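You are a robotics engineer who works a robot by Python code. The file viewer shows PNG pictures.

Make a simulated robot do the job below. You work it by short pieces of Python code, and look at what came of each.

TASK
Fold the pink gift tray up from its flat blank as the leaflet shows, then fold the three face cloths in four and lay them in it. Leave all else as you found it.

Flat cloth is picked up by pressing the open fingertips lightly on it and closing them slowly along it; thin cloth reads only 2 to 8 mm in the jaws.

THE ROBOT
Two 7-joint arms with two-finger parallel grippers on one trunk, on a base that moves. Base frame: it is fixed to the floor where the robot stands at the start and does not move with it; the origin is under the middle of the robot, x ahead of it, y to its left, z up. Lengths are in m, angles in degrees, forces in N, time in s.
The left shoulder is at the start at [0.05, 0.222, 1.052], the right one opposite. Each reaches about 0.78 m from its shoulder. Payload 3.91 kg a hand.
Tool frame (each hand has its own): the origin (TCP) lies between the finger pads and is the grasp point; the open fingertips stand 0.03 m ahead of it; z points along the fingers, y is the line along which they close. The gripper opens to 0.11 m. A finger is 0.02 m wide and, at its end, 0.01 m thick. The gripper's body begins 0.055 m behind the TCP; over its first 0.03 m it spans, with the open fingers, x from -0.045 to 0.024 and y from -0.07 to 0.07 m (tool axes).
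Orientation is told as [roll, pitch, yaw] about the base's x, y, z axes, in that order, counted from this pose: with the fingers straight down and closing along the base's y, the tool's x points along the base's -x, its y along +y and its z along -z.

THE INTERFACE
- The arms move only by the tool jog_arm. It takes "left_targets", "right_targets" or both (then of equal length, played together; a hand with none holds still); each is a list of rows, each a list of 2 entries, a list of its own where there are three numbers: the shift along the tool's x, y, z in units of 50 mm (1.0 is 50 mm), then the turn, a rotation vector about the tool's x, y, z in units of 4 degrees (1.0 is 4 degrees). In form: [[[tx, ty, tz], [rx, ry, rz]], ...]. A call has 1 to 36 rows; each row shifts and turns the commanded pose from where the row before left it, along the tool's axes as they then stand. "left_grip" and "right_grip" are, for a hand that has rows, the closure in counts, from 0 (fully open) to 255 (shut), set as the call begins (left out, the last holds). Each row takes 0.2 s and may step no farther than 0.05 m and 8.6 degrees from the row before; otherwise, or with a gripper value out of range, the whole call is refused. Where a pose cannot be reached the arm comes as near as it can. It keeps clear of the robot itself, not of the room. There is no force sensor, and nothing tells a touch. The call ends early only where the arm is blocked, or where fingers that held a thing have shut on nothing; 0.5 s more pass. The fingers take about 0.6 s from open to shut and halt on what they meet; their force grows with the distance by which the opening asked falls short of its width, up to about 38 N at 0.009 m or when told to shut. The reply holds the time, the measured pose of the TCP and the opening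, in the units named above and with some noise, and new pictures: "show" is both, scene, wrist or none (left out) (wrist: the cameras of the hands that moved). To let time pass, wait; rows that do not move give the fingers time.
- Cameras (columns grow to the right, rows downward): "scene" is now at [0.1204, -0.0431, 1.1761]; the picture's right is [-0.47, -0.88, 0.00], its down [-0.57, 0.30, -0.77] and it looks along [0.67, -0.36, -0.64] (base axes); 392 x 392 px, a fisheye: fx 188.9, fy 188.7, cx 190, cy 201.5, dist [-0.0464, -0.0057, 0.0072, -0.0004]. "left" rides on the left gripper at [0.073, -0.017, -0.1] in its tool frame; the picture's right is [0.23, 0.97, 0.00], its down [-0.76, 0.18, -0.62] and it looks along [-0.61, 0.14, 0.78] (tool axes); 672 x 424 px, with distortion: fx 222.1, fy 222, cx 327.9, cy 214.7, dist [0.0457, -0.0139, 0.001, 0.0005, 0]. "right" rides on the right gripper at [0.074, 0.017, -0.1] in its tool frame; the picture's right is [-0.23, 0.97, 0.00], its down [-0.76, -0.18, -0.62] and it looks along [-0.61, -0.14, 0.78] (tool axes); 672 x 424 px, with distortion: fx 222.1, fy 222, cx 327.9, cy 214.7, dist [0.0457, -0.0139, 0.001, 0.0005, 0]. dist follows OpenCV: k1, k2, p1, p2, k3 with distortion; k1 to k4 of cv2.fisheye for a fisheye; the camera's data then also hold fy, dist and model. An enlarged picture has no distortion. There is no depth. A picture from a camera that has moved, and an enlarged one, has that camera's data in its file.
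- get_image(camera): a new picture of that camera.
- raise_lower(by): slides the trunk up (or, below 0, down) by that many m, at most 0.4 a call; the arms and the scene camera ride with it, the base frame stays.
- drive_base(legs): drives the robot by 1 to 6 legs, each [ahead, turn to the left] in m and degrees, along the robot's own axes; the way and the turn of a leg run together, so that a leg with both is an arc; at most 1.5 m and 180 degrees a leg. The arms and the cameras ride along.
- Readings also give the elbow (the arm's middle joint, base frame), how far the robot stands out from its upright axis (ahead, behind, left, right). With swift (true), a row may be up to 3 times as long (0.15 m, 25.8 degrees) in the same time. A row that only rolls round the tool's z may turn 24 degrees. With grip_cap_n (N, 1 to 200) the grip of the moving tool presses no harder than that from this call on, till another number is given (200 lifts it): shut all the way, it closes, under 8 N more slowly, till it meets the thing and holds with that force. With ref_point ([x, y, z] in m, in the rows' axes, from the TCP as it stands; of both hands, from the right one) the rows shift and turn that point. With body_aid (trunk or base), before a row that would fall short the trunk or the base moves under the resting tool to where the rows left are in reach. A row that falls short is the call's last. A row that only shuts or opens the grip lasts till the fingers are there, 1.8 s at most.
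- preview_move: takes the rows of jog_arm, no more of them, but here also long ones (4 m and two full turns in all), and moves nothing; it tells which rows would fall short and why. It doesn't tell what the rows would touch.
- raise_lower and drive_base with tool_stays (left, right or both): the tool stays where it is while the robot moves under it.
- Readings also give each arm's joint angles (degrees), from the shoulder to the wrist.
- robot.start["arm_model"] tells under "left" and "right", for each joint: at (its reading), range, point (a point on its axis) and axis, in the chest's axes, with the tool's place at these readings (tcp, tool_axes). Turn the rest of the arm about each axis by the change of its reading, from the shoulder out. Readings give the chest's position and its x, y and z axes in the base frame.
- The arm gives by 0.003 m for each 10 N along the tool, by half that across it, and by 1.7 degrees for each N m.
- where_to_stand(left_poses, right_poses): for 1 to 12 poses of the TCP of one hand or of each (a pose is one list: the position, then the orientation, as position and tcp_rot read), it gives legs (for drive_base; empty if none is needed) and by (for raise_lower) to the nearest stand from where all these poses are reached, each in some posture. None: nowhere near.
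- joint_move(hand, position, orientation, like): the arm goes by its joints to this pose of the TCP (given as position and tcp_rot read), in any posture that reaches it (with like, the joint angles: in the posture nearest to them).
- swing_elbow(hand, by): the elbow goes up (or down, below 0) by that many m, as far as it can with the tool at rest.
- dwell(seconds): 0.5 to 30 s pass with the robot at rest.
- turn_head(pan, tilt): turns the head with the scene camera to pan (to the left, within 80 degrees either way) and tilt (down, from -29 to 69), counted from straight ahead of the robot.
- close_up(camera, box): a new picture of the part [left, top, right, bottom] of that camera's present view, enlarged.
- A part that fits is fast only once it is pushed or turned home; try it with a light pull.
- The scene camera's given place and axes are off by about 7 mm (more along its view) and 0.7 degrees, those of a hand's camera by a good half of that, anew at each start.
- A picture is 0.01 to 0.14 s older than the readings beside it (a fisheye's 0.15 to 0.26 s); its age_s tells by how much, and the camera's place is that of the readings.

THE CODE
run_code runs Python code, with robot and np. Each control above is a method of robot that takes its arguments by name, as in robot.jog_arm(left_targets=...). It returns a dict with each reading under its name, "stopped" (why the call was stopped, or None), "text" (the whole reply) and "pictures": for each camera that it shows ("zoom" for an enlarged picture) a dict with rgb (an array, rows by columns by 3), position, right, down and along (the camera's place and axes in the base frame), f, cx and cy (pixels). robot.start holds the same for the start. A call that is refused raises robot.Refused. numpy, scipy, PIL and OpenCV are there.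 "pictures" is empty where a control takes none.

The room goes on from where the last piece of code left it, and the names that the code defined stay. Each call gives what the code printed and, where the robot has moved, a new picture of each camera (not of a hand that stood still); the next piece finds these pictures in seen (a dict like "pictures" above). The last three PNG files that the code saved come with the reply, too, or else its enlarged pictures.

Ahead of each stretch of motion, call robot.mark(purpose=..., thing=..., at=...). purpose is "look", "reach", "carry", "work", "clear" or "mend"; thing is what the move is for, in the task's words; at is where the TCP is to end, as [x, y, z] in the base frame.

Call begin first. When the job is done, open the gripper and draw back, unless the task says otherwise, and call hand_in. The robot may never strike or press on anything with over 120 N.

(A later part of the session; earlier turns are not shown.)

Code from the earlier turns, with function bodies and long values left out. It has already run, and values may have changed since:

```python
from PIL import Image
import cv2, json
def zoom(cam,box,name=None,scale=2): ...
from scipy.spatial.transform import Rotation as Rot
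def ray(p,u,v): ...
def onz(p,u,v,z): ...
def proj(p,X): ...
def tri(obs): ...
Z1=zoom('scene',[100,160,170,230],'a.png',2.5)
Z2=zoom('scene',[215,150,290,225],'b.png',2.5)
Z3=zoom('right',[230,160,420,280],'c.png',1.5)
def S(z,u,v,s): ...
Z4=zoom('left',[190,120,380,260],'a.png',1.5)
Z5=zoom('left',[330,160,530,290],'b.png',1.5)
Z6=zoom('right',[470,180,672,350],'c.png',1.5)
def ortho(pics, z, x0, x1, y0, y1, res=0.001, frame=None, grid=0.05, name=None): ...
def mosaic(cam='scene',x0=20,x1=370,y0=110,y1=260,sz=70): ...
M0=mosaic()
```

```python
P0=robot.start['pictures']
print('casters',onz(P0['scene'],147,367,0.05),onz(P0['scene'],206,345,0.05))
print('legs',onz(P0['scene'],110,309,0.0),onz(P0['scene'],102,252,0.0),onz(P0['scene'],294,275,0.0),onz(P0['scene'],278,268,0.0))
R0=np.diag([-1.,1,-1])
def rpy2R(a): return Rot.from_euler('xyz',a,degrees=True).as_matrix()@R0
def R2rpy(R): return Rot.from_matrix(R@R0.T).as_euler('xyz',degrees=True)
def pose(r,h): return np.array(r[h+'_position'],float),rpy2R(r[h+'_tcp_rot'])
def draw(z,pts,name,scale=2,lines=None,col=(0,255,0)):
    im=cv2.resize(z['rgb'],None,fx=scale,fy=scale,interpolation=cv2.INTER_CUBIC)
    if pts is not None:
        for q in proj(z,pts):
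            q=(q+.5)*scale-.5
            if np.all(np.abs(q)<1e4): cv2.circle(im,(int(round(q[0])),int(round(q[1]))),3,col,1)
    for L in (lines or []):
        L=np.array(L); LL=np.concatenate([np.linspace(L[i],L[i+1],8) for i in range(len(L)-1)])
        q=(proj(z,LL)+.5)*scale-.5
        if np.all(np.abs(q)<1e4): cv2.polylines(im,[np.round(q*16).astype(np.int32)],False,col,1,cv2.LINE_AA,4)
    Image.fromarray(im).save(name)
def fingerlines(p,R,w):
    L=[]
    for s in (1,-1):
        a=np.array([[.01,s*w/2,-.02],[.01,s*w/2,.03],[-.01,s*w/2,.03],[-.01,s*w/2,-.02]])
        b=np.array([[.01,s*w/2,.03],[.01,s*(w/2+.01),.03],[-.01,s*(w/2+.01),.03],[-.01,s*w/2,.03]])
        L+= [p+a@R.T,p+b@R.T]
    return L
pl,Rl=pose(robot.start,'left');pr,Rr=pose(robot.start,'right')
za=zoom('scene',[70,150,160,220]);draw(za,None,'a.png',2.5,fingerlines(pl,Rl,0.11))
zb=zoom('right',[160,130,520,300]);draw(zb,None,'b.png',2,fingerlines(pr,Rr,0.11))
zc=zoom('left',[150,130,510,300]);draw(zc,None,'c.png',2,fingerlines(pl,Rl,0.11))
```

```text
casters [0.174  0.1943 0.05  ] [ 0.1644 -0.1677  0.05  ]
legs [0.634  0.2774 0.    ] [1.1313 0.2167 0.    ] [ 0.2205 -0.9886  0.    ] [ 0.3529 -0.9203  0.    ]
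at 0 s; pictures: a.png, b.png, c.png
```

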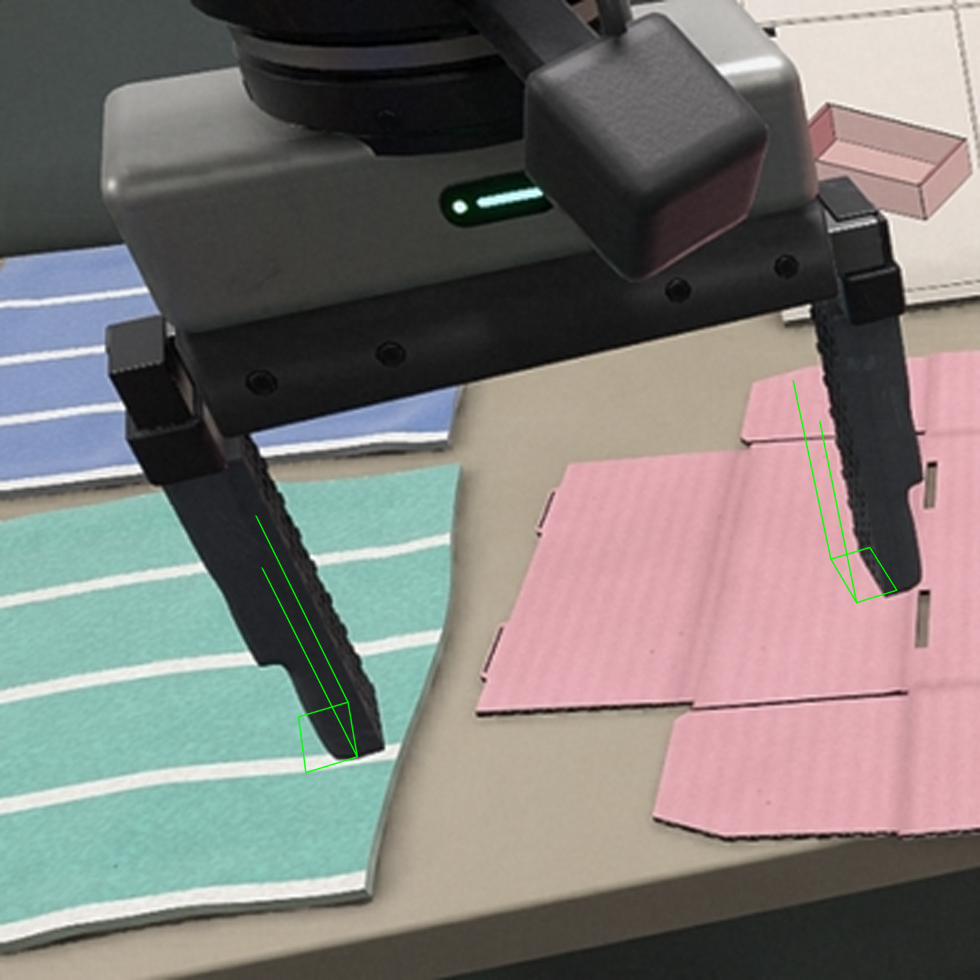

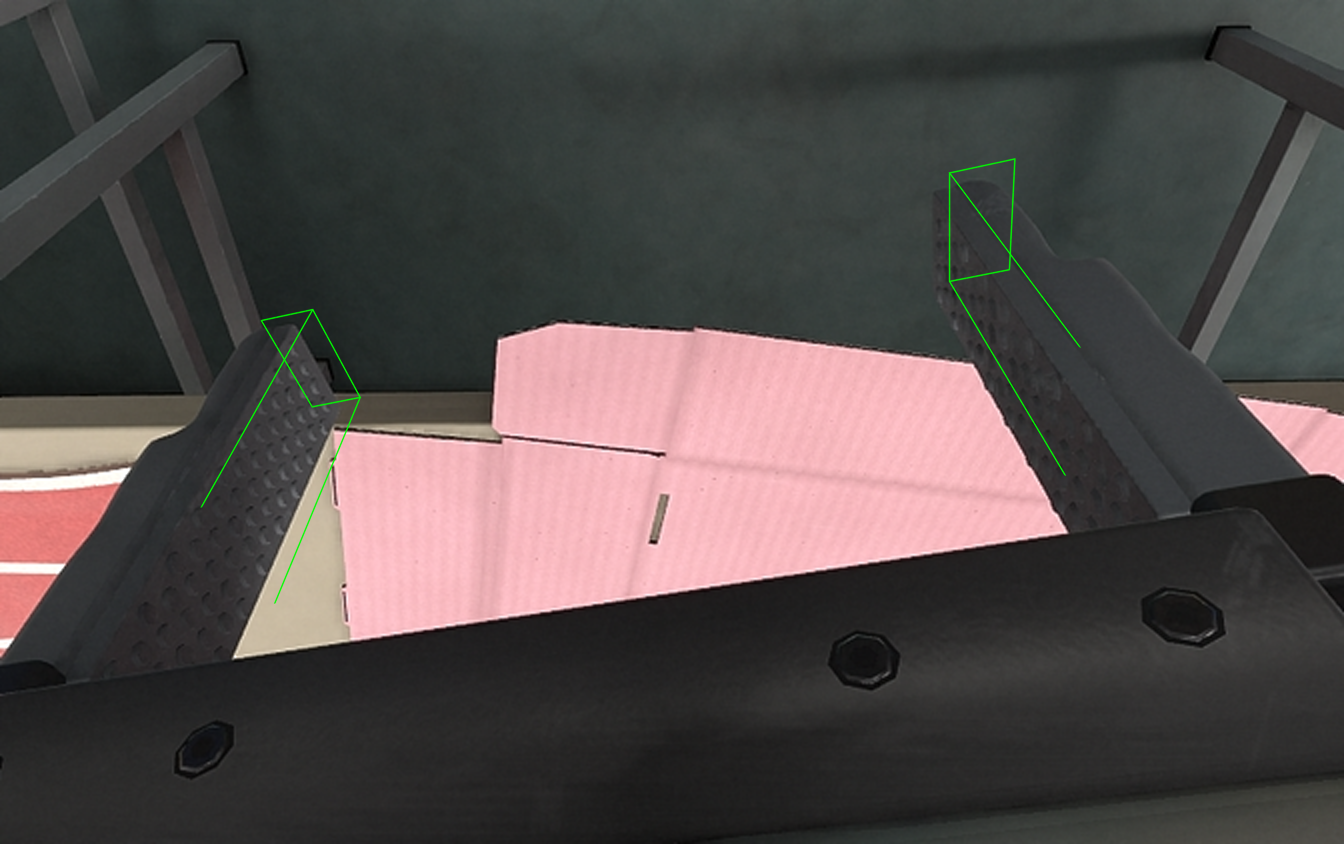

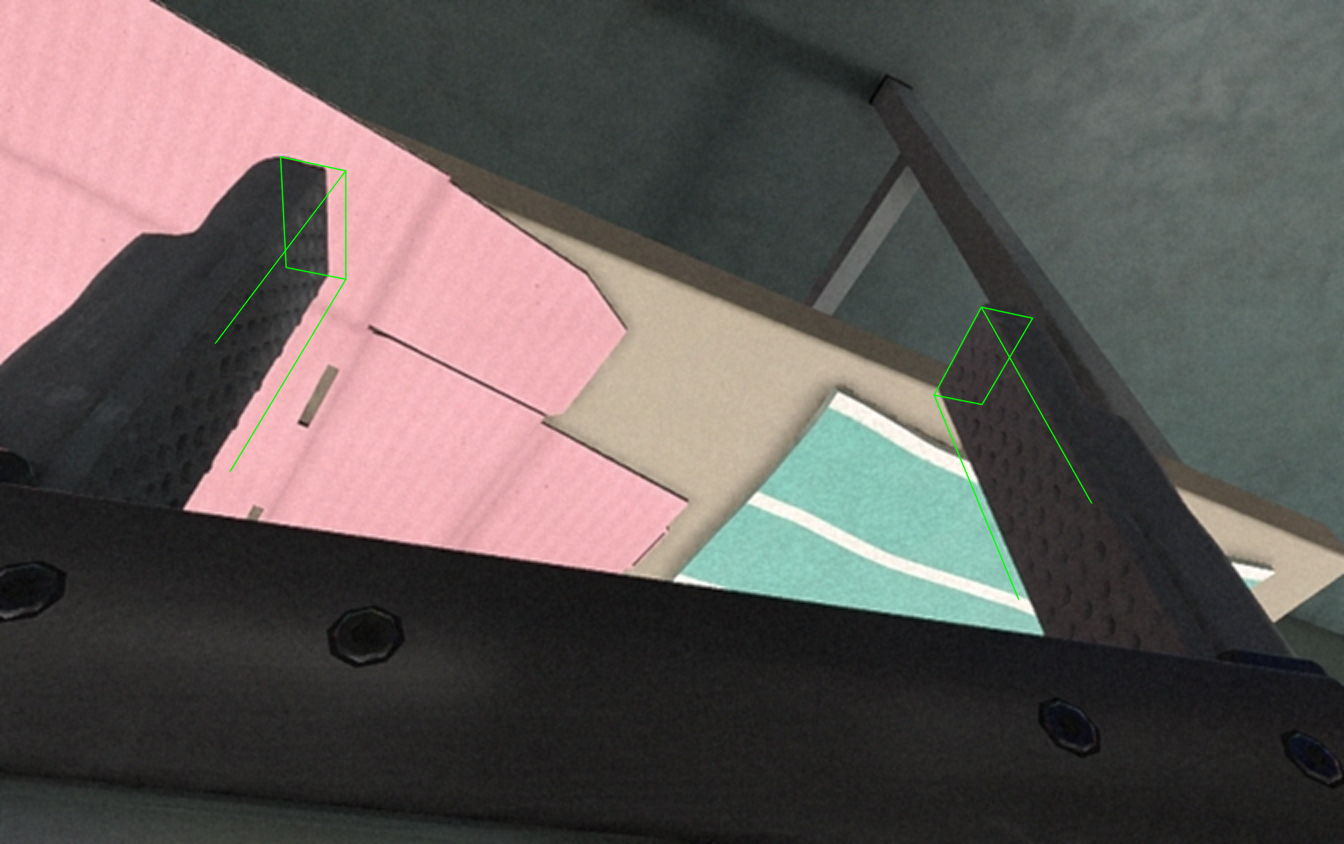

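```python
OBS=[] # (camera, picture, u, v, point name)
def add(cam,z,s,d):
    for k,(u,v) in d.items(): OBS.append((cam,z,(u+.5)/s-.5,(v+.5)/s-.5,k))
Zstart=dict(Z1=Z1,Z2=Z2,Z3=Z3,Z4=Z4,Z6=Z6,za=za,zb=zb,zc=zc)
robot.mark(purpose='reach',thing='pink gift tray blank',at=[0.55,-0.36,0.98])
r=robot.drive_base(legs=[[0.05,-40],[0.16,18]])
print(r['text'])
r=robot.raise_lower(by=0.10,tool_stays='both')
print(r['text'])
r=robot.turn_head(pan=-5,tilt=48)
print(r['text'])
```

```text
clock: 3.5
left_position: [0.565, -0.3026, 0.9764]
left_tcp_rot: [-0.3, 0.2, -21.4]
left_gripper_width: 0.1101
left_joint angles: [103.4, 3.9, -85.6, 77.4, 102.3, -97.7, 75.4]
left_elbow: [0.58, -0.017, 1.122]
right_position: [0.2816, -0.5525, 1.0053]
right_tcp_rot: [-0.1, 0.1, -22.0]
right_gripper_width: 0.1101
right_joint angles: [26.4, 130.3, -17.3, 125.5, 127.3, -81.1, 17.0]
right_elbow: [-0.002, -0.512, 1.228]
trunk travel left (down, up): [-0.294, 0.189]
robot x, y, heading: [0.1836, -0.0973, -21.9]
stands out: [0.48, 0.29, 0.29, 0.52]
chest position: [0.1817, -0.0971, 1.0516]
chest axes: [[0.9282, -0.372, -0.0003], [0.372, 0.9282, -0.0001], [0.0003, 0.0, 1.0]]
head pan, tilt: [-28.2, 40.1]
clock: 5.6
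left_position: [0.5657, -0.3027, 0.9758]
left_tcp_rot: [-0.2, 0.2, -21.3]
left_gripper_width: 0.1101
left_joint angles: [94.5, 5.0, -92.8, 81.9, 95.0, -88.1, 77.2]
left_elbow: [0.589, -0.015, 1.173]
right_position: [0.282, -0.5531, 1.0043]
right_tcp_rot: [-0.1, 0.1, -22.0]
right_gripper_width: 0.1101
right_joint angles: [20.1, 124.4, -28.9, 132.8, 111.8, -65.6, 23.5]
right_elbow: [0.017, -0.541, 1.307]
trunk travel left (down, up): [-0.394, 0.089]
robot x, y, heading: [0.1813, -0.0958, -22.0]
stands out: [0.48, 0.29, 0.29, 0.54]
chest position: [0.1821, -0.0975, 1.1505]
chest axes: [[0.9284, -0.3717, 0.0], [0.3717, 0.9284, 0.0], [0.0, -0.0001, 1.0]]
head pan, tilt: [-28.2, 40.1]
clock: 6.9
left_position: [0.5656, -0.3029, 0.9766]
left_tcp_rot: [-0.2, 0.1, -21.3]
left_gripper_width: 0.1101
left_joint angles: [94.6, 5.0, -92.7, 81.9, 95.0, -88.1, 77.2]
left_elbow: [0.589, -0.015, 1.173]
right_position: [0.282, -0.5532, 1.0051]
right_tcp_rot: [-0.1, 0.0, -22.0]
right_gripper_width: 0.1101
right_joint angles: [20.2, 124.5, -28.9, 132.8, 111.9, -65.7, 23.4]
right_elbow: [0.017, -0.541, 1.307]
trunk travel left (down, up): [-0.394, 0.089]
robot x, y, heading: [0.1813, -0.0958, -22.0]
stands out: [0.48, 0.29, 0.29, 0.54]
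chest position: [0.1821, -0.0975, 1.1505]
chest axes: [[0.9284, -0.3717, 0.0], [0.3717, 0.9284, 0.0], [0.0, 0.0, 1.0]]
head pan, tilt: [-4.9, 47.9]
at 7 s; pictures: scene, right, left
```

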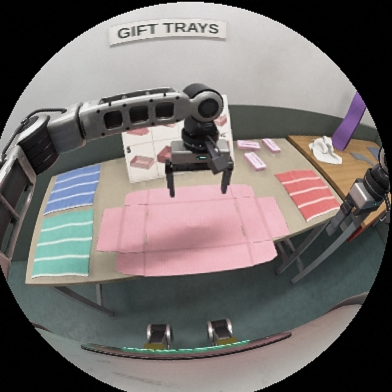

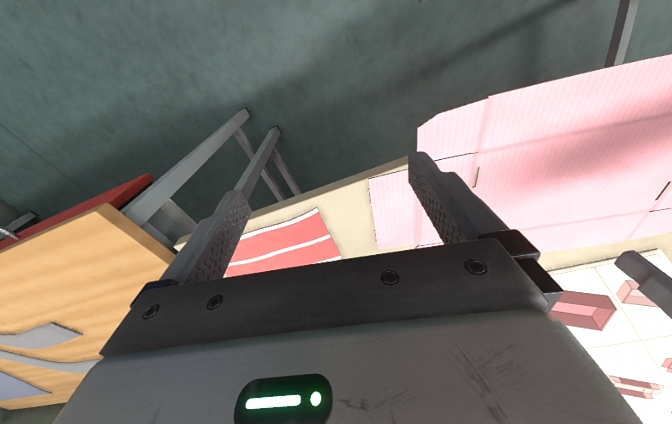

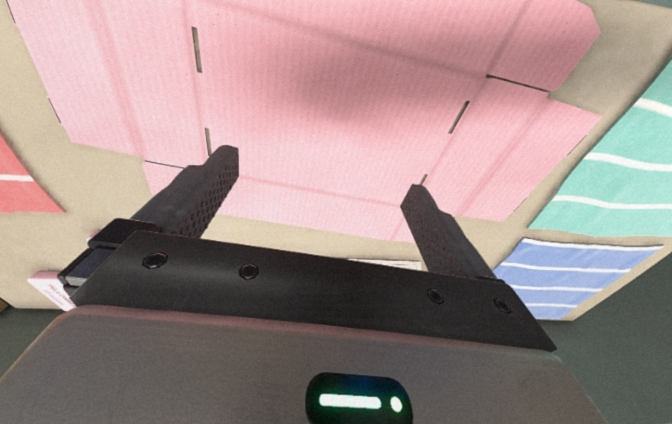

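```python
R1=r
def tiles(cam,box,sz):
    ps=[]
    nx=max(1,int(np.ceil((box[2]-box[0])/sz[0])));ny=max(1,int(np.ceil((box[3]-box[1])/sz[1])))
    for u in np.linspace(box[0],box[2]-sz[0],nx) if nx>1 else [box[0]]:
        for v in np.linspace(box[1],box[3]-sz[1],ny) if ny>1 else [box[1]]:
            ps.append(zoom(cam,[u,v,u+sz[0],v+sz[1]]))
    return sorted(ps,key=lambda p:p['f'])
M1=tiles('scene',[20,130,350,290],(70,70))
ML=tiles('left',[0,0,671,260],(230,145))
MR=tiles('right',[350,40,671,270],(190,120))
BF=((0.581,-0.310),-21.6)
ortho(M1,0.804,-0.25,0.55,-0.7,0.75,0.001,frame=BF,grid=0.05,name='a.png');
zs=zoom('scene',[160,160,236,205],'b.png',3)
zs2=zoom('scene',[300,195,345,245],'c.png',2.5)
```

```text
at 7 s; pictures: a.png, b.png, c.png
```

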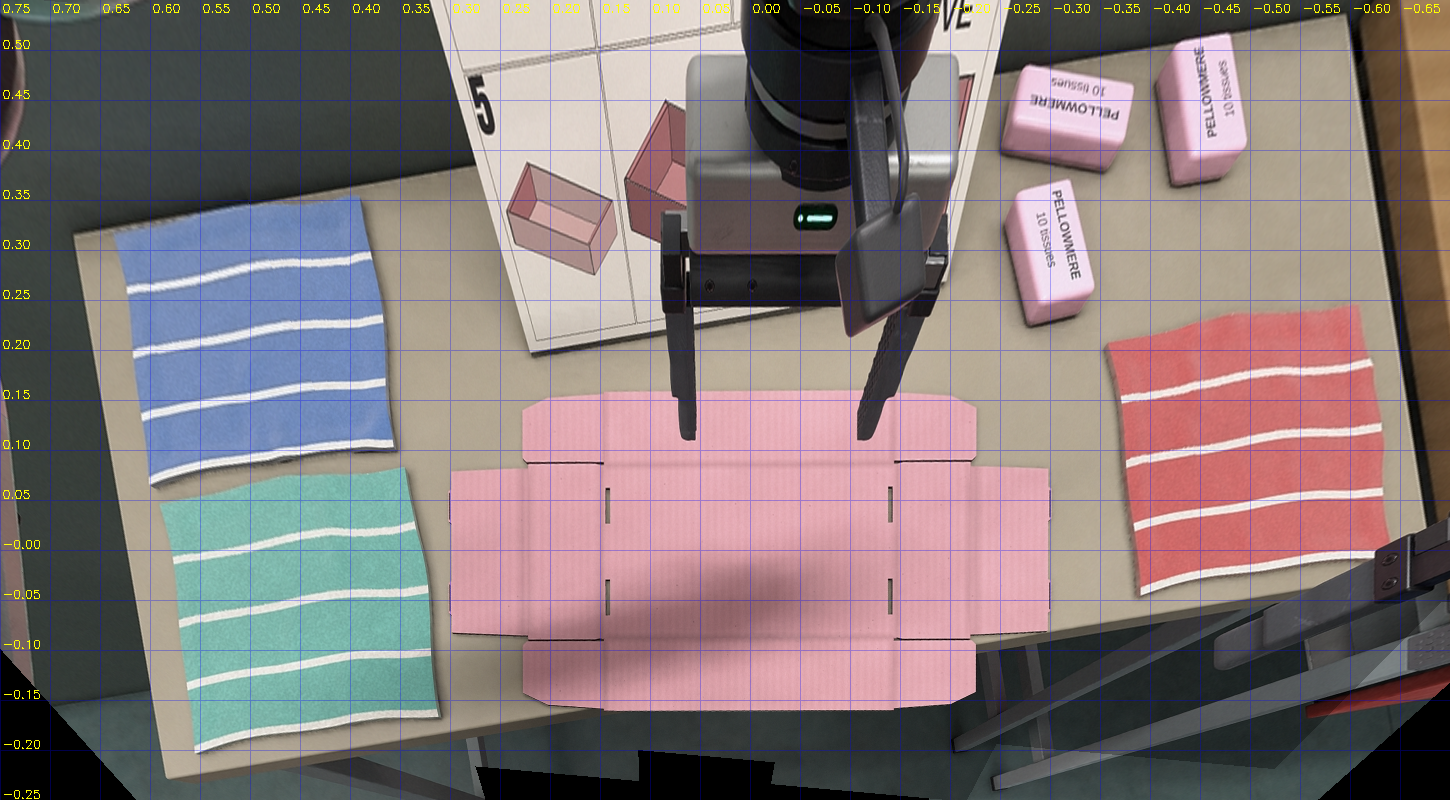

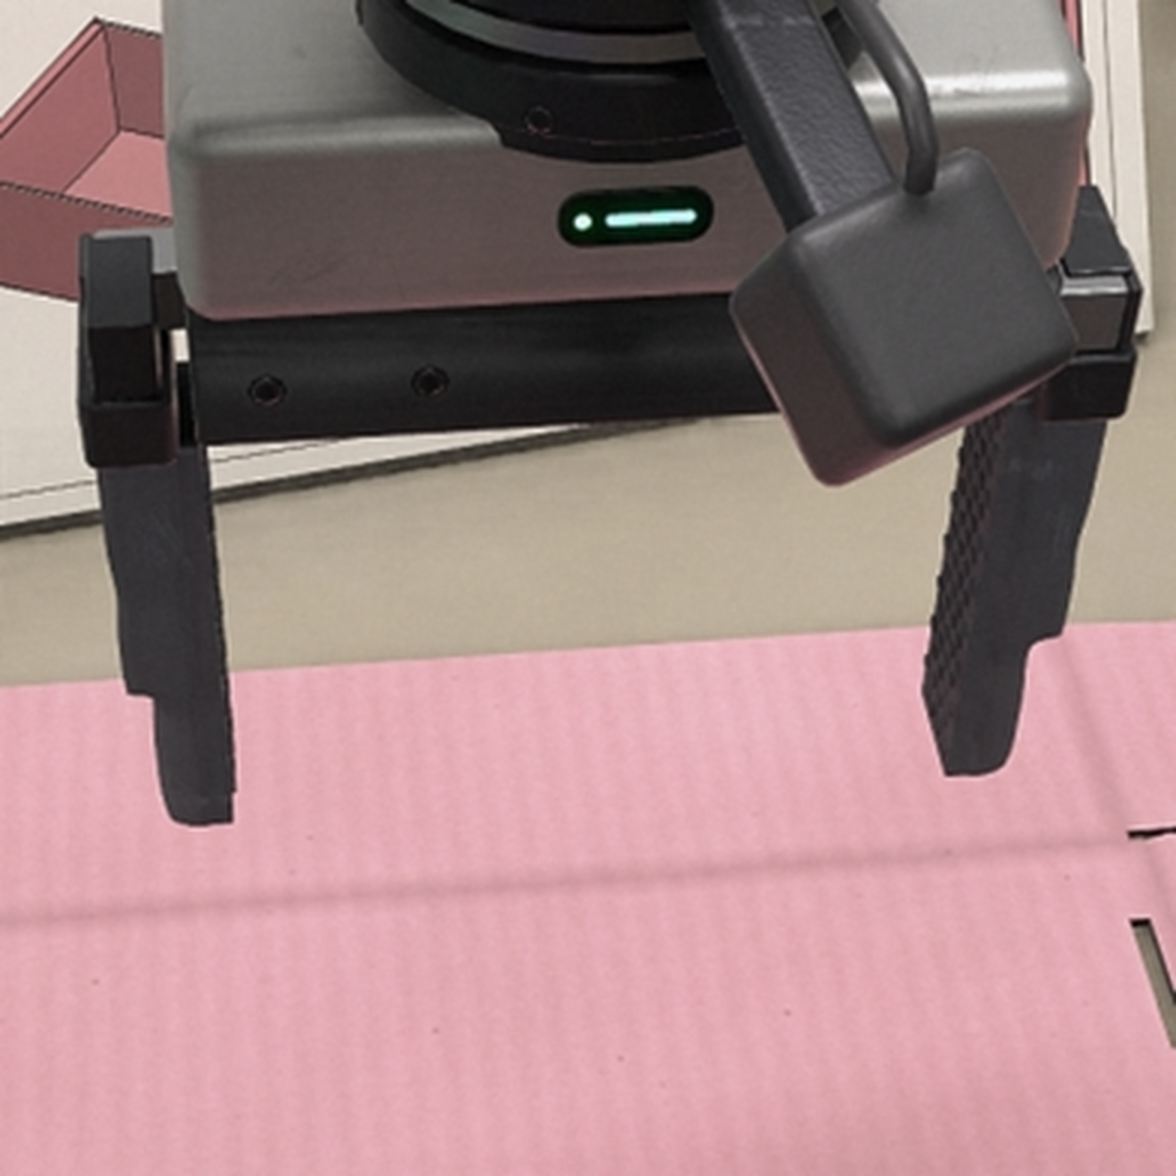

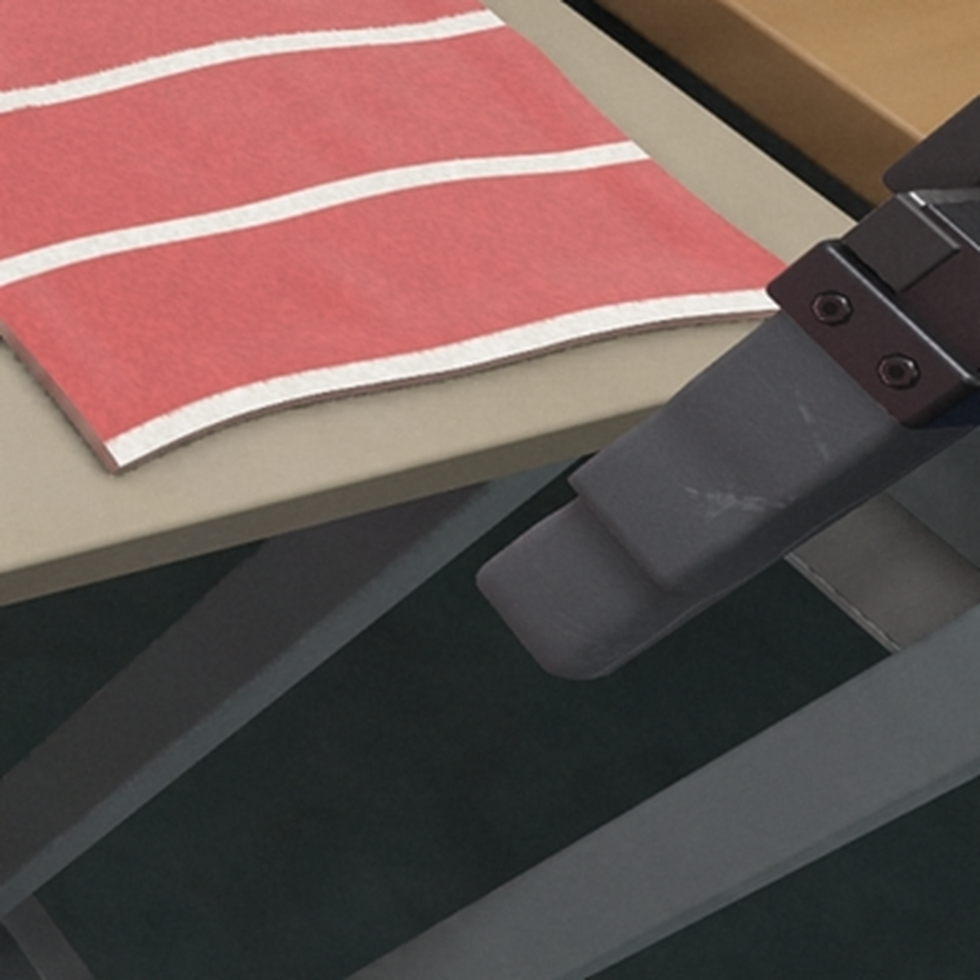

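```python
from scipy.optimize import least_squares
from scipy.ndimage import map_coordinates
CAL={'scene':np.zeros(6),'left':np.zeros(6),'right':np.zeros(6)}
def fix(p,cam,c=None):
    c=CAL[cam] if c is None else c
    B=np.stack([p['right'],p['down'],p['along']],1)
    U,_,Vt=np.linalg.svd(B);B=U@Vt
    q=dict(p); q['position']=np.array(p['position'])+B@c[:3]
    B2=B@Rot.from_rotvec(c[3:]).as_matrix()
    q['right'],q['down'],q['along']=B2[:,0],B2[:,1],B2[:,2]
    return q
def Rz(a): return Rot.from_euler('z',a,degrees=True).as_matrix()
# dims: a, earend, innerend, hw0, hw1, sv0, sv1, su0, su1
dims0=np.array([.161,.228,.300,.085,.082,.1395,.144,.029,.064])
def edges(d):
    a,ee,ie,h0,h1,sv0,sv1,su0,su1=d;E=[]
    for s in (1,-1):
        E.append(((s*a,-.135),(s*a,.135),(s,0),14,.008))
        for t in (1,-1):
            E.append(((s*.102,t*ee),(s*.135,t*ee),(0,t),4,.008))
            E.append(((s*(h0*.85+h1*.15),t*.238),(s*(h0*.1+h1*.9),t*.292),(s,0),5,.008))
            E.append(((s*.003,t*ie),(s*.022,t*ie),(0,t),3,.008))
            E.append(((s*.036,t*sv0),(s*.057,t*sv0),(0,t),3,.0022))
            E.append(((s*.036,t*sv1),(s*.057,t*sv1),(0,-t),3,.0022))
            m=(sv0+sv1)/2
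            E.append(((s*su0,t*(m-.0005)),(s*su0,t*(m+.0005)),(s,0),2,.004))
            E.append(((s*su1,t*(m-.0005)),(s*su1,t*(m+.0005)),(-s,0),2,.004))
    P=[];N=[];W=[]
    for p,q,n,k,w in E:
        for x in np.linspace(p,q,k): P.append(x);N.append(n);W.append(w)
    return np.array(P),np.array(N,float),np.array(W)
def b2w(P,bp):
    P=np.atleast_2d(P)
    if P.shape[1]==2: P=np.c_[P,np.zeros(len(P))]
    return P@Rz(bp[3]).T+bp[:3]
def find_edges(p,cam,bp,d,first):
    P,N,W=edges(d);q=fix(p,cam);im=p['rgb'].astype(float);pk=cv2.GaussianBlur(im[...,0]-im[...,1],(0,0),0.6);lum=im.mean(2);h,w=pk.shape;out=[]
    for i in range(len(P)):
        if first and W[i]<.005: continue
        ww=W[i]*(1.3 if first else (0.5 if W[i]>.005 else 1))
        ts=np.linspace(-ww,ww,61)
        X=b2w(P[i]+ts[:,None]*N[i],bp)
        if ((X-q['position'])@q['along']).min()<.03: continue
        uv=proj(q,X)
        if uv.min()<2 or uv[:,0].max()>w-3 or uv[:,1].max()>h-3: continue
        if np.linalg.norm(uv[0]-uv[-1])<4: continue
        s=map_coordinates(pk,[uv[:,1],uv[:,0]],order=1);l=map_coordinates(lum,[uv[:,1],uv[:,0]],order=1)
        hi=s[:6].mean();lo=s[20:].min()
        if hi<35 or hi-lo<25: continue
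        if W[i]>.005 and l[-5:].mean()<22: continue
        th=(hi+lo)/2;j=np.argmax(s<th)
        if j<3: continue
        f=(s[j-1]-th)/(s[j-1]-s[j]);out.append((i,*(uv[j-1]+f*(uv[j]-uv[j-1]))))
    return np.array(out)
views=[('scene',p) for p in M0 if p['f']>690]+[('scene',p) for p in M1 if p['f']>690]+[('left',p) for p in ML+[Z4,zc]]+[('right',p) for p in MR+[Z3,Z6,zb]]
pl1,Rl1=pose(R1,'left')
FP=[]
def fp(cam,z,s,p,R,lst):
    for (sx,sy),(u,v) in lst: FP.append((cam,z,(u+.5)/s-.5,(v+.5)/s-.5,p,R,sx,sy))
fp('right',zb,2,pr,Rr,[((1,-1),(294,325)),((1,1),(934,191)),((-1,1),(936,290))])
fp('right',Z3,1.5,pr,Rr,[((1,-1),(60,157)),((-1,-1),(119,275)),((-1,1),(946,125))])
fp('left',Z4,1.5,pl,Rl,[((1,-1),(291,126)),((-1,-1),(294,252))])
fp('left',Z5,1.5,pl,Rl,[((1,1),(431,117)),((-1,1),(370,228))])
fp('scene',za,2.5,pl,Rl,[((1,1),(384,748)),((1,-1),(886,595))])
fp('scene',Z1,2.5,pl,Rl,[((1,-1),(716,483))])
fp('scene',zs,3,pl1,Rl1,[((1,1),(233,822)),((1,-1),(946,774)),((-1,-1),(922,692))])
x=np.r_[np.zeros(18),.581,-.310,.804,-21.6,dims0,.0095,.055,.03]
sig=np.r_[[.005,.005,.008,.009,.009,.009],[.003]*3,[.005]*3,[.003]*3,[.005]*3]
def unpack(x): return {'scene':x[:6],'left':x[6:12],'right':x[12:18]},x[18:22],x[22:31],x[31:34]
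def res(x,EO):
    C,bp,d,f=unpack(x);P,N,W=edges(d);r=[]
    for (cam,p),o in EO:
        if len(o)==0: continue
        X=np.atleast_2d(onz(fix(p,cam,C[cam]),o[:,1],o[:,2],bp[2]));L=((X-bp[:3])@Rz(bp[3]))[:,:2];i=o[:,0].astype(int)
        r.append(((L-P[i])*N[i]).sum(1)/.0008)
    for cam,z,u,v,p,R,sx,sy in FP:
        X=p+R@np.array([sx*f[0],sy*f[1],f[2]]);q=fix(z,cam,C[cam]);dd=np.linalg.norm(X-q['position'])
        r.append((proj(q,X)[0]-[u,v])/z['f']*dd/.0004)
    r.append(x[:18]/sig);r.append((f-[.0095,.055,.03])/[.001,.0003,.0005])
    return np.concatenate(r)
for it in range(4):
    C,bp,d,f=unpack(x);CAL.update({k:v.copy() for k,v in C.items()})
    EO=[((cam,p),find_edges(p,cam,bp,d,it<2)) for cam,p in views]
    sol=least_squares(res,x,args=(EO,),loss='cauchy',x_scale=np.r_[np.ones(21)*.001,.1,np.ones(12)*.001]);x=sol.x
    print(it,sum(len(o) for _,o in EO),np.median(np.abs(sol.fun)),x[18:22])
C,bp,d,f=unpack(x);CAL.update({k:v.copy() for k,v in C.items()});print(C,d,f)
cov=np.linalg.inv(sol.jac.T@sol.jac);print(np.sqrt(np.diag(cov))[18:22]);print(sol.fun[-21-2*len(FP):-21].round(1))
```

```text
0 347 0.17239437102134492 [  0.5799  -0.3019   0.8046 -21.3431]
1 355 0.19125491749939424 [  0.58    -0.3019   0.8045 -21.3644]
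2 364 0.1778145043084857 [  0.5801  -0.3019   0.8045 -21.3745]
3 364 0.18049879713339517 [  0.5801  -0.3019   0.8045 -21.3742]
{'scene': array([-0.0028, -0.0017, -0.0043, -0.007 , -0.0049, -0.0002]), 'left': array([ 0.0005, -0.0002,  0.0007, -0.003 ,  0.0016,  0.0144]), 'right': array([ 0.0015, -0.0018, -0.0023,  0.0003,  0.0102, -0.0037])} [   0.1595    0.2274    0.2992    0.0838    0.0808   62.3896 1393.311
  591.4548  -41.5865] [0.0093 0.0564 0.0299]
Traceback (most recent call last):
  File "code11", line 88, in <module>
    cov=np.linalg.inv(sol.jac.T@sol.jac);print(np.sqrt(np.diag(cov))[18:22]);print(sol.fun[-21-2*len(FP):-21].round(1))
numpy.linalg.LinAlgError: Singular matrix
at 7 s; pictures: none, as the robot has not moved
```

```python
x[27:31]=dims0[5:]-.0005
_res=res
def res2(x,EO): return np.r_[_res(x,EO),(x[22:31]-dims0)/.005]
for it in range(3):
    C,bp,d,f=unpack(x);CAL.update({k:v.copy() for k,v in C.items()})
    EO=[((cam,p),find_edges(p,cam,bp,d,False)) for cam,p in views]
    sol=least_squares(res2,x,args=(EO,),loss='cauchy',x_scale=np.r_[np.ones(21)*.001,.1,np.ones(12)*.001]);x=sol.x
    print(it,sum(len(o) for _,o in EO),np.median(np.abs(sol.fun)),x[18:22])
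C,bp,d,f=unpack(x);CAL.update({k:v.copy() for k,v in C.items()});print(C,d,f)
cov=np.linalg.inv(sol.jac.T@sol.jac);print(np.sqrt(np.diag(cov))[18:22]);print(sol.fun[-30-2*len(FP):-30].round(1))
BP=bp.copy();DIM=d.copy()
ortho([fix(p,'left') for p in ML],BP[2],-0.2,0.2,-0.34,0.34,0.0005,frame=(BP[:2],BP[3]),grid=0.05,name='a.png');
ortho([fix(p,'scene') for p in M1],BP[2],-0.2,0.2,-0.34,0.34,0.0005,frame=(BP[:2],BP[3]),grid=0.05,name='b.png');
```

```text
0 592 0.15609621679351857 [  0.5801  -0.3018   0.8044 -21.3354]
1 592 0.15753280741982256 [  0.5801  -0.3018   0.8044 -21.3316]
2 592 0.15793603957555463 [  0.5801  -0.3018   0.8044 -21.3313]
{'scene': array([-0.0022, -0.0017, -0.0042, -0.0072, -0.0058, -0.0007]), 'left': array([ 0.0003, -0.0002,  0.0007, -0.0028,  0.0025,  0.0139]), 'right': array([ 0.0017, -0.0016, -0.0024,  0.0004,  0.0101, -0.0042])} [0.1595 0.2274 0.2992 0.0838 0.0808 0.1394 0.1439 0.028  0.0636] [0.0093 0.0564 0.0299]
[0.0004 0.0003 0.0006 0.0391]
[-0.6 -0.9 -0.1  0.2 -1.  -0.  -2.6 -1.6 -1.8 -4.  -1.6 -6.3 -0.2  2.6
 -0.1  1.2 -2.3  0.5 -0.4 -1.4 -1.   1.9 -1.3 -0.  -0.7 -0.5 -1.6  1.1
 -0.1 -0.1  0.1 -0.4]
at 7 s; pictures: a.png, b.png
```

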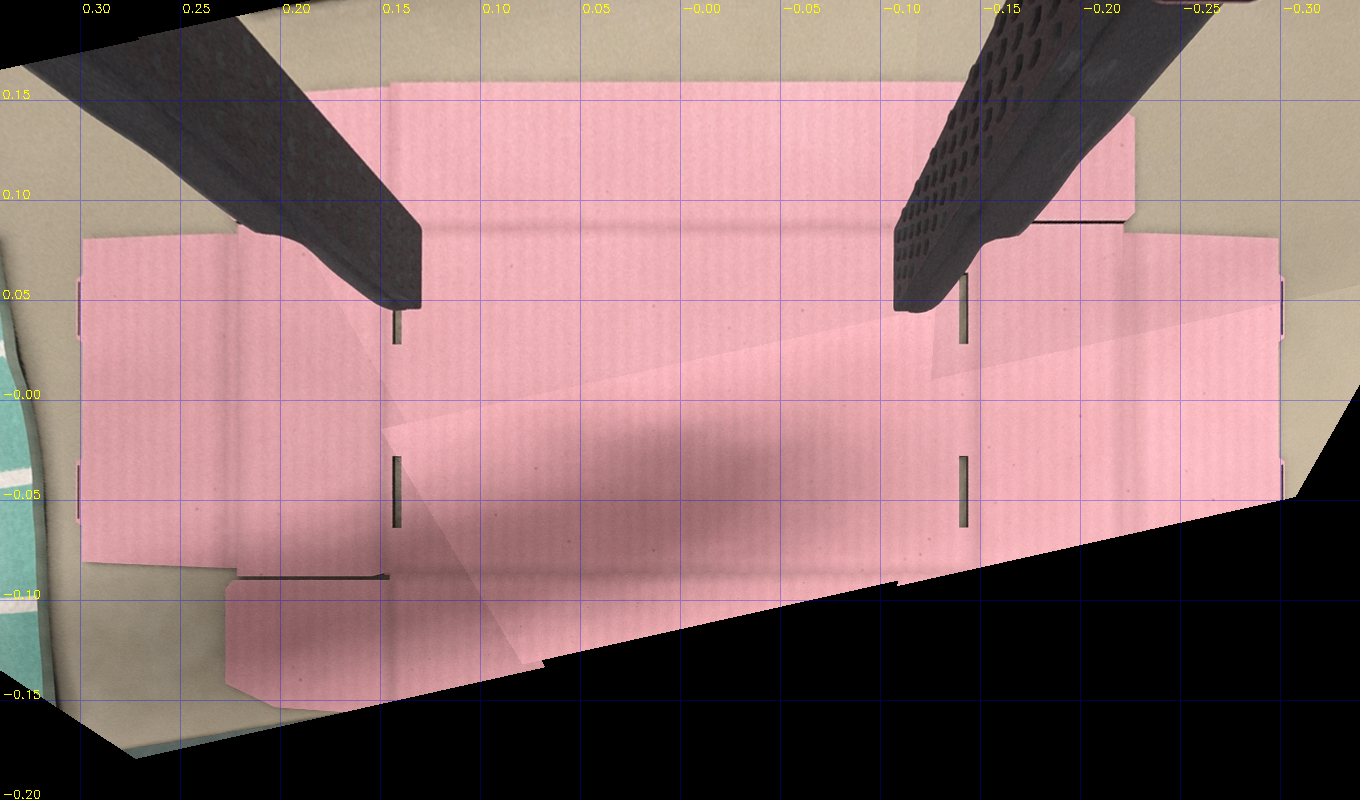

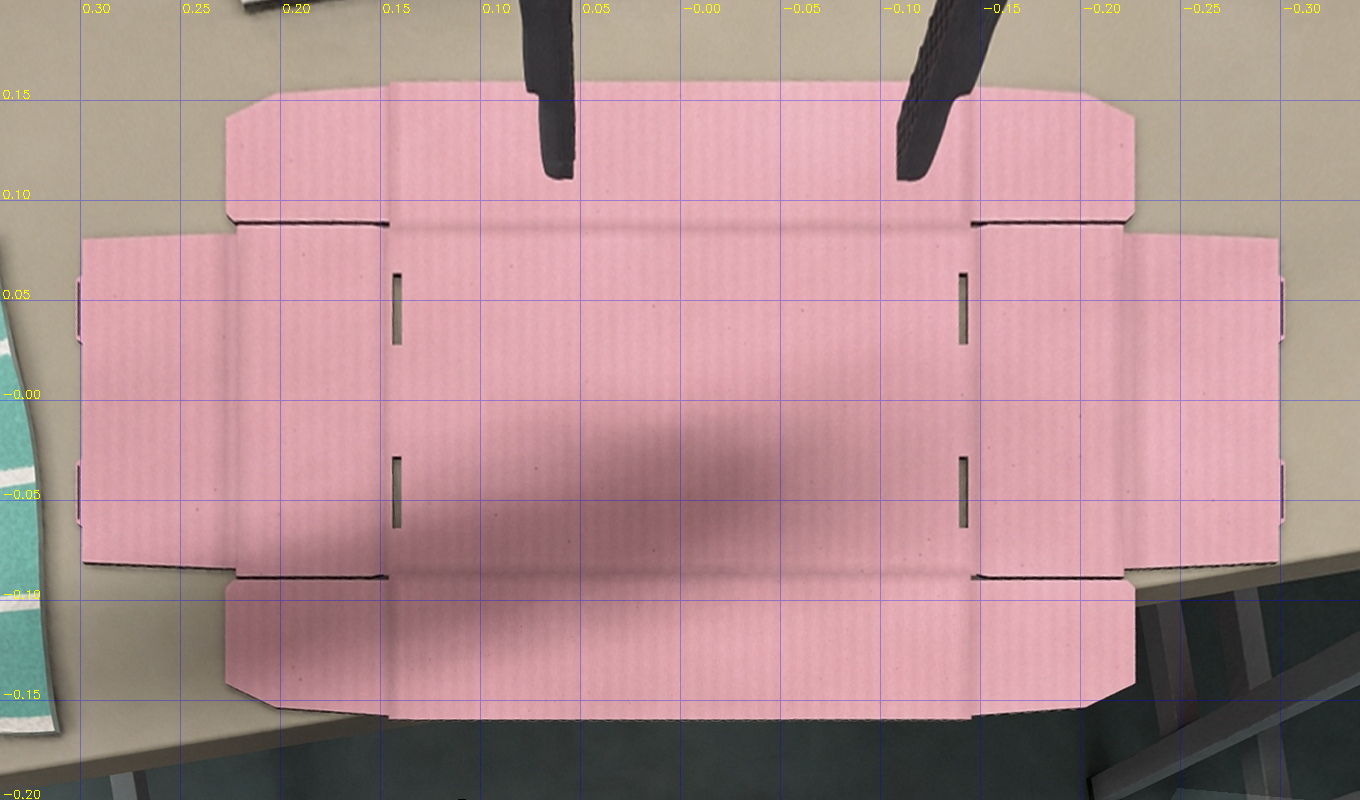

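```python
from scipy.spatial.transform import Slerp
from scipy.ndimage import gaussian_filter1d
CMD={h:pose(R1,h) for h in ('left','right')}
LAST=R1
def W(P): return b2w(np.array(P,float),BP)[0]
def Bc(X): return (np.array(X)-BP[:3])@Rz(BP[3])
def ori(yaw=0,lean=(0,0),base=None):
    # lean: degrees by which the wrist leans toward (+u,+v) of the blank frame
    a=np.array(lean,float);Rl_=Rot.from_rotvec(np.radians([-a[1],a[0],0])).as_matrix()
    return Rz(BP[3] if base is None else base)@Rl_@Rz(yaw)@R0
def tip(P,R,off=(0,0,0.03)): return (W(P)-R@np.array(off,float),R)
def ang(Ra,Rb): return np.degrees(np.linalg.norm(Rot.from_matrix(Ra.T@Rb).as_rotvec()))
def path(wps,v=0.04,w=8.0,blend=0.02,n=None,ease=(True,True)):
    # smooth rows through poses wps (first = present); v m per row, w deg per row
    L=[0]
    for a,b in zip(wps[:-1],wps[1:]): L.append(L[-1]+max(np.linalg.norm(b[0]-a[0])/v,ang(a[1],b[1])/w,1e-4))
    L=np.array(L);s=np.linspace(0,L[-1],400)
    P=np.stack([np.interp(s,L,[q[0][k] for q in wps]) for k in range(3)],1)
    Q=Slerp(L,Rot.from_matrix(np.array([q[1] for q in wps])))
    if blend and len(wps)>2:
        sg=min(blend/v/(s[1]-s[0]),60);m=399
        PP=np.r_[2*P[0]-P[:0:-1],P,2*P[-1]-P[-2::-1]];P=gaussian_filter1d(PP,sg,axis=0)[m:m+400]
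    N=n or int(np.ceil(L[-1]+0.6*sum(ease)))
    N=max(N,1);wt=np.ones(N)
    if N>=3:
        if ease[0]: wt[0]=.5
        if ease[1]: wt[-1]=.35
    if N>=6 and ease[1]: wt[-2]=.8
    t=np.cumsum(wt)/wt.sum()*L[-1];t[-1]=L[-1]
    return [(np.array([np.interp(x_,s,P[:,k]) for k in range(3)]),Q(min(x_,L[-1])).as_matrix()) for x_ in t]
def rows(h,ps,start=None):
    p,R=start or CMD[h];out=[]
    for q,S_ in ps:
        out.append([(R.T@(q-p)/0.05).tolist(),(np.degrees(Rot.from_matrix(R.T@S_).as_rotvec())/4).tolist()]);p,R=q,S_
    return out
def even(left,right,front=False):
    if left and right:
        n=max(len(left),len(right))
        left=left+[left[-1]]*(n-len(left));right=right+[right[-1]]*(n-len(right))
    return left,right
def prev(left=None,right=None):
    left,right=even(left,right);kw={}
    for h,ps in (('left',left),('right',right)):
        if ps:
            if len(ps)>36: ps=[ps[i] for i in np.unique(np.linspace(0,len(ps)-1,36).round().astype(int))]
            kw[h+'_targets']=rows(h,ps)
    r=robot.preview_move(**kw);print(r['text']);return r
def report(r):
    for h in ('left','right'):
        p,R=pose(r,h);print(h,'tcpB',Bc(p),'err',(p-CMD[h][0])@Rz(BP[3])*1000,'rot',np.degrees(Rot.from_matrix(R@CMD[h][1].T).as_rotvec()@Rz(BP[3])).round(1),'w',r[h+'_gripper_width'],'q',r[h+'_joint angles'])
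    print('t',r['clock'],'chest z',r['chest position'][2],'stopped',r['stopped'])
def play(left=None,right=None,lg=None,rg=None,quiet=False,**kw):
    global LAST
    left,right=even(left,right);n=len(left or right)
    for i in range(0,n,36):
        k=dict(kw)
        for h,ps,g in (('left',left,lg),('right',right,rg)):
            if ps:
                k[h+'_targets']=rows(h,ps[i:i+36])
                if g is not None: k[h+'_grip']=int(g)
        r=robot.jog_arm(**k);LAST=r
        for h,ps in (('left',left),('right',right)):
            if ps: CMD[h]=ps[i:i+36][-1]
        if r['stopped']:
            print(r['text']);report(r);raise RuntimeError('stopped')
    if not quiet: report(r)
    return r
def G(w): return int(round(255*(1-w/0.11)))
UC,HW,T=0.0865,0.073,0.003
def side_pose(sg,v,phi,th,s,w=0.11,dn=0.0,yaw=90):
    # sg=-1 near wall, +1 far wall; pad of the outer finger on the wall's edge
    f,t=np.radians(phi),np.radians(th)
    d=np.array([sg*np.cos(f),0,np.sin(f)]);no=np.array([sg*np.sin(f),0,-np.cos(f)]);H=np.array([sg*UC,v,-T/2])
    tz=np.array([-sg*np.sin(t),0,-np.cos(t)]);pn=np.array([-sg*np.cos(t),0,np.sin(t)])
    P=(H+HW*d+T/2*no+s*tz) if phi+th<90 else (H+(HW-s)*d+T/2*no)
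    R=ori(yaw,(sg*th,0));side=np.sign((R[:,1]@Rz(BP[3]))[0]*sg)
    return tip(P+dn*pn,R,(0,side*w/2,0.03))
Rh=ori(0)
Lp=path([CMD['left'],tip((0,0.06,0.05),Rh),tip((0,0.06,0.008),Rh)],v=0.03)
a0=side_pose(-1,-0.085,0,25,0.018,dn=-0.012);a1=(a0[0]+W((-0.012,0,0.06))-W((0,0,0)),a0[1])
Rp=path([CMD['right'],a1,a0],v=0.035)
print(len(Lp),len(Rp))
prev(Lp,Rp+[side_pose(-1,-0.085,p,25,0.016) for p in range(0,130,10)]);
```

```text
7 15
right hand would fall short: row 4, 5, 6, 7 (row 4: joint 4 at its end (1 is at the shoulder); short by 0.005 m and 2.0 degrees; another posture of the arm reaches the last pose; with body_aid the robot looks for a place from which the rows are in reach)
at 7 s; pictures: scene
```

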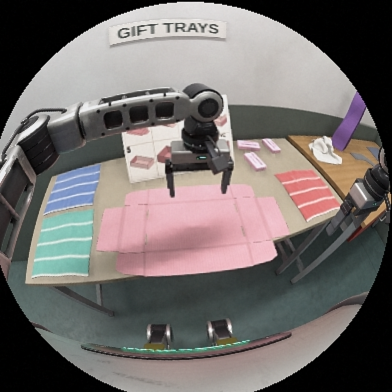

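```python
Rp=path([CMD['right'],(W((-0.135,-0.2,0.135)),ori(50,(-8,0))),a1,a0],v=0.035)
print(len(Rp),Bc(a1[0]),Bc(a0[0]))
prev(Lp,Rp+[side_pose(-1,-0.085,p,25,0.016) for p in range(0,130,10)]);
```

```text
15 [-0.1376 -0.085   0.086 ] [-0.1256 -0.085   0.026 ]
right hand would fall short: row 10, 13, 14, 15 (row 10: joint 4 at its end (1 is at the shoulder); short by 0.011 m and 4.0 degrees; another posture of the arm reaches the last pose; with body_aid the robot looks for a place from which the rows are in reach)
at 7 s; pictures: scene
```

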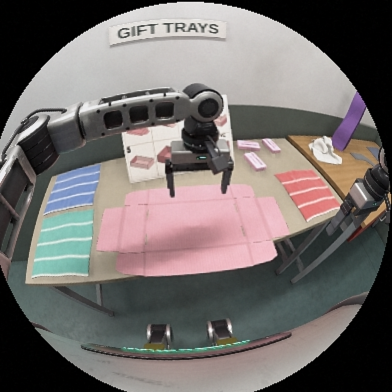

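```python
TH=12
a0=side_pose(-1,-0.08,0,TH,0.018,dn=-0.010);a1=(a0[0]+W((-0.004,0,0.05))-W((0,0,0)),a0[1])
Rp=path([CMD['right'],(W((-0.125,-0.2,0.135)),ori(50,(-4,0))),a1,a0],v=0.035)
print(len(Rp),Bc(a1[0]),Bc(a0[0]))
prev(Lp,Rp+[side_pose(-1,-0.08,p,TH,0.016) for p in range(0,130,10)]);
```

```text
15 [-0.122  -0.08    0.0681] [-0.118  -0.08    0.0181]
every row is in reach
at 7 s; pictures: scene
```

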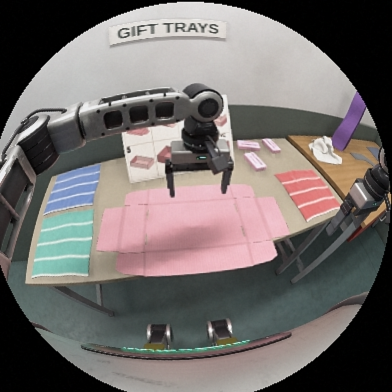

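```python
a0=side_pose(-1,-0.08,0,TH,0.010,dn=-0.006);a1=(a0[0]+W((-0.006,0,0.05))-W((0,0,0)),a0[1])
Rp=path([CMD['right'],(W((-0.125,-0.2,0.135)),ori(50,(-4,0))),a1,a0],v=0.035)
Lp=path([CMD['left'],tip((0,0.06,0.06),Rh),tip((0,0.06,0.008),Rh)],v=0.022)
Lp+=[tip((0,0.06,h),Rh) for h in (0.004,0.001,-0.002,-0.0045)]
robot.mark(purpose='reach',thing='pink gift tray: near long wall (left hand holds the floor down)',at=a0[0].tolist())
r=play(Lp,Rp)
def look(cam,box,name=None,scale=2.5):
    return fix(zoom(cam,box,name,scale),cam)
z=look('scene',[130,190,260,290],'a.png')
```

```text
left tcpB [-0.0001  0.0598  0.0287] err [-0.0509 -0.1804  3.1708] rot [-0.2 -0.   0. ] w 0.1101 q [80.8, 14.0, -102.2, 83.6, 82.6, -74.7, 72.1]
right tcpB [-0.1171 -0.0796  0.0267] err [-1.3251  0.4079 -0.0798] rot [-0.2 -0.   0. ] w 0.1101 q [54.1, 42.0, -83.1, 127.9, 46.6, -90.9, -7.2]
t 11.6 chest z 1.1518 stopped None
at 12 s; pictures: scene, right, left, a.png
```

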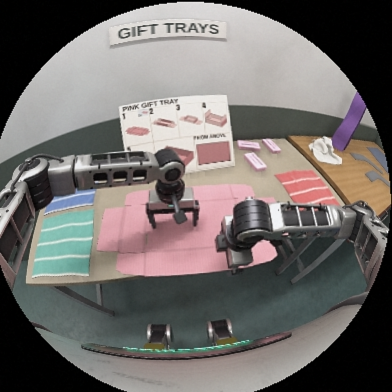

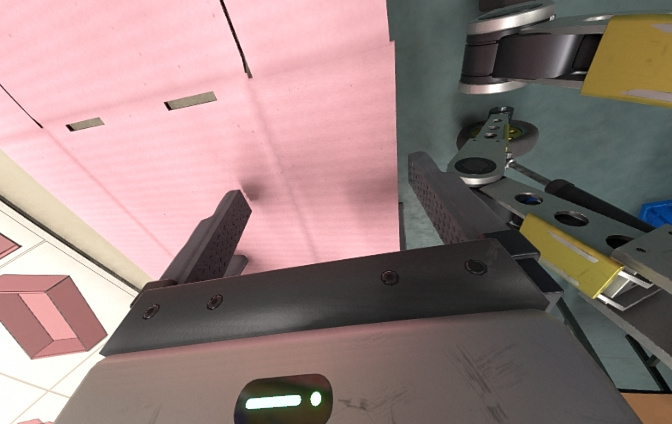

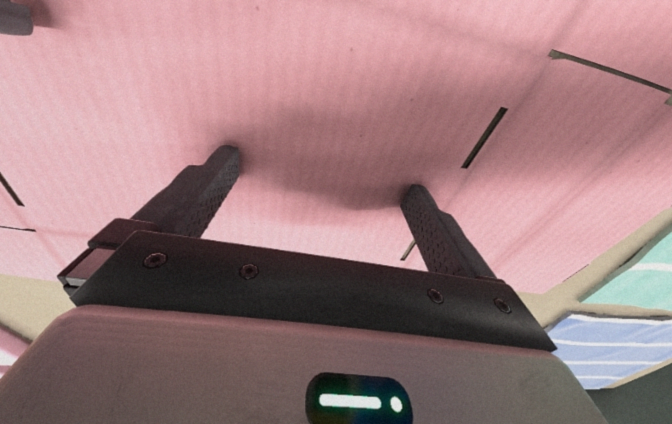

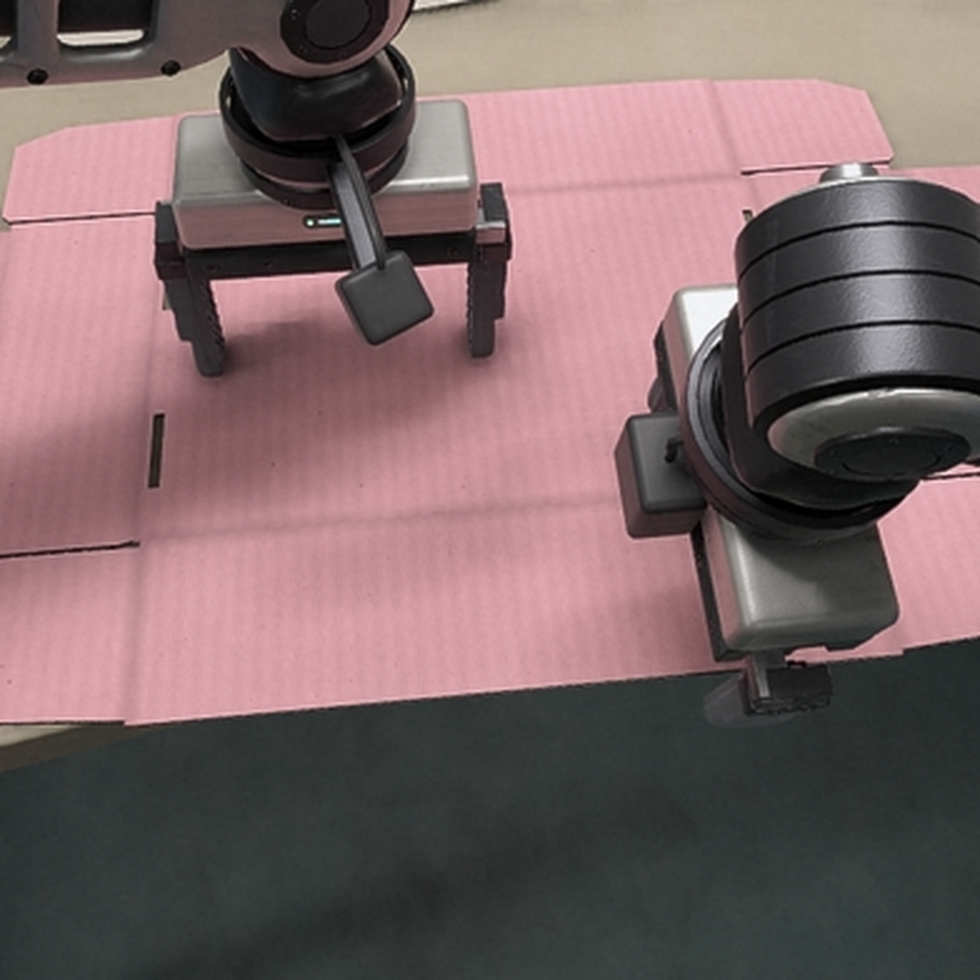

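```python
robot.mark(purpose='work',thing='pink gift tray: fold the near long wall up',at=side_pose(-1,-0.08,115,TH,0.012)[0].tolist())
Lp=[tip((0,0.06,-0.006),Rh),tip((0,0.06,-0.0075),Rh)]
Rp=[side_pose(-1,-0.08,0,TH,0.010,dn=d_) for d_ in (-0.002,0.001,0.0028)]+[side_pose(-1,-0.08,p,TH,0.010,dn=0.003) for p in (4,10,18,27,36)]
r=play(Lp,Rp)
z=look('scene',[130,190,260,290],'a.png')
```

```text
left tcpB [0.0014 0.0589 0.0287] err [ 1.3898 -1.1207  6.1708] rot [-0.2 -0.2  0.5] w 0.1098 q [80.7, 13.8, -102.1, 83.3, 82.4, -74.7, 72.4]
right tcpB [-0.0951 -0.0796  0.0717] err [-1.276   0.3766 -0.1458] rot [-0.1  0.1  0. ] w 0.1101 q [59.6, 41.3, -77.7, 127.5, 55.1, -95.1, -9.3]
t 14.4 chest z 1.1518 stopped None
at 14 s; pictures: scene, right, a.png
```

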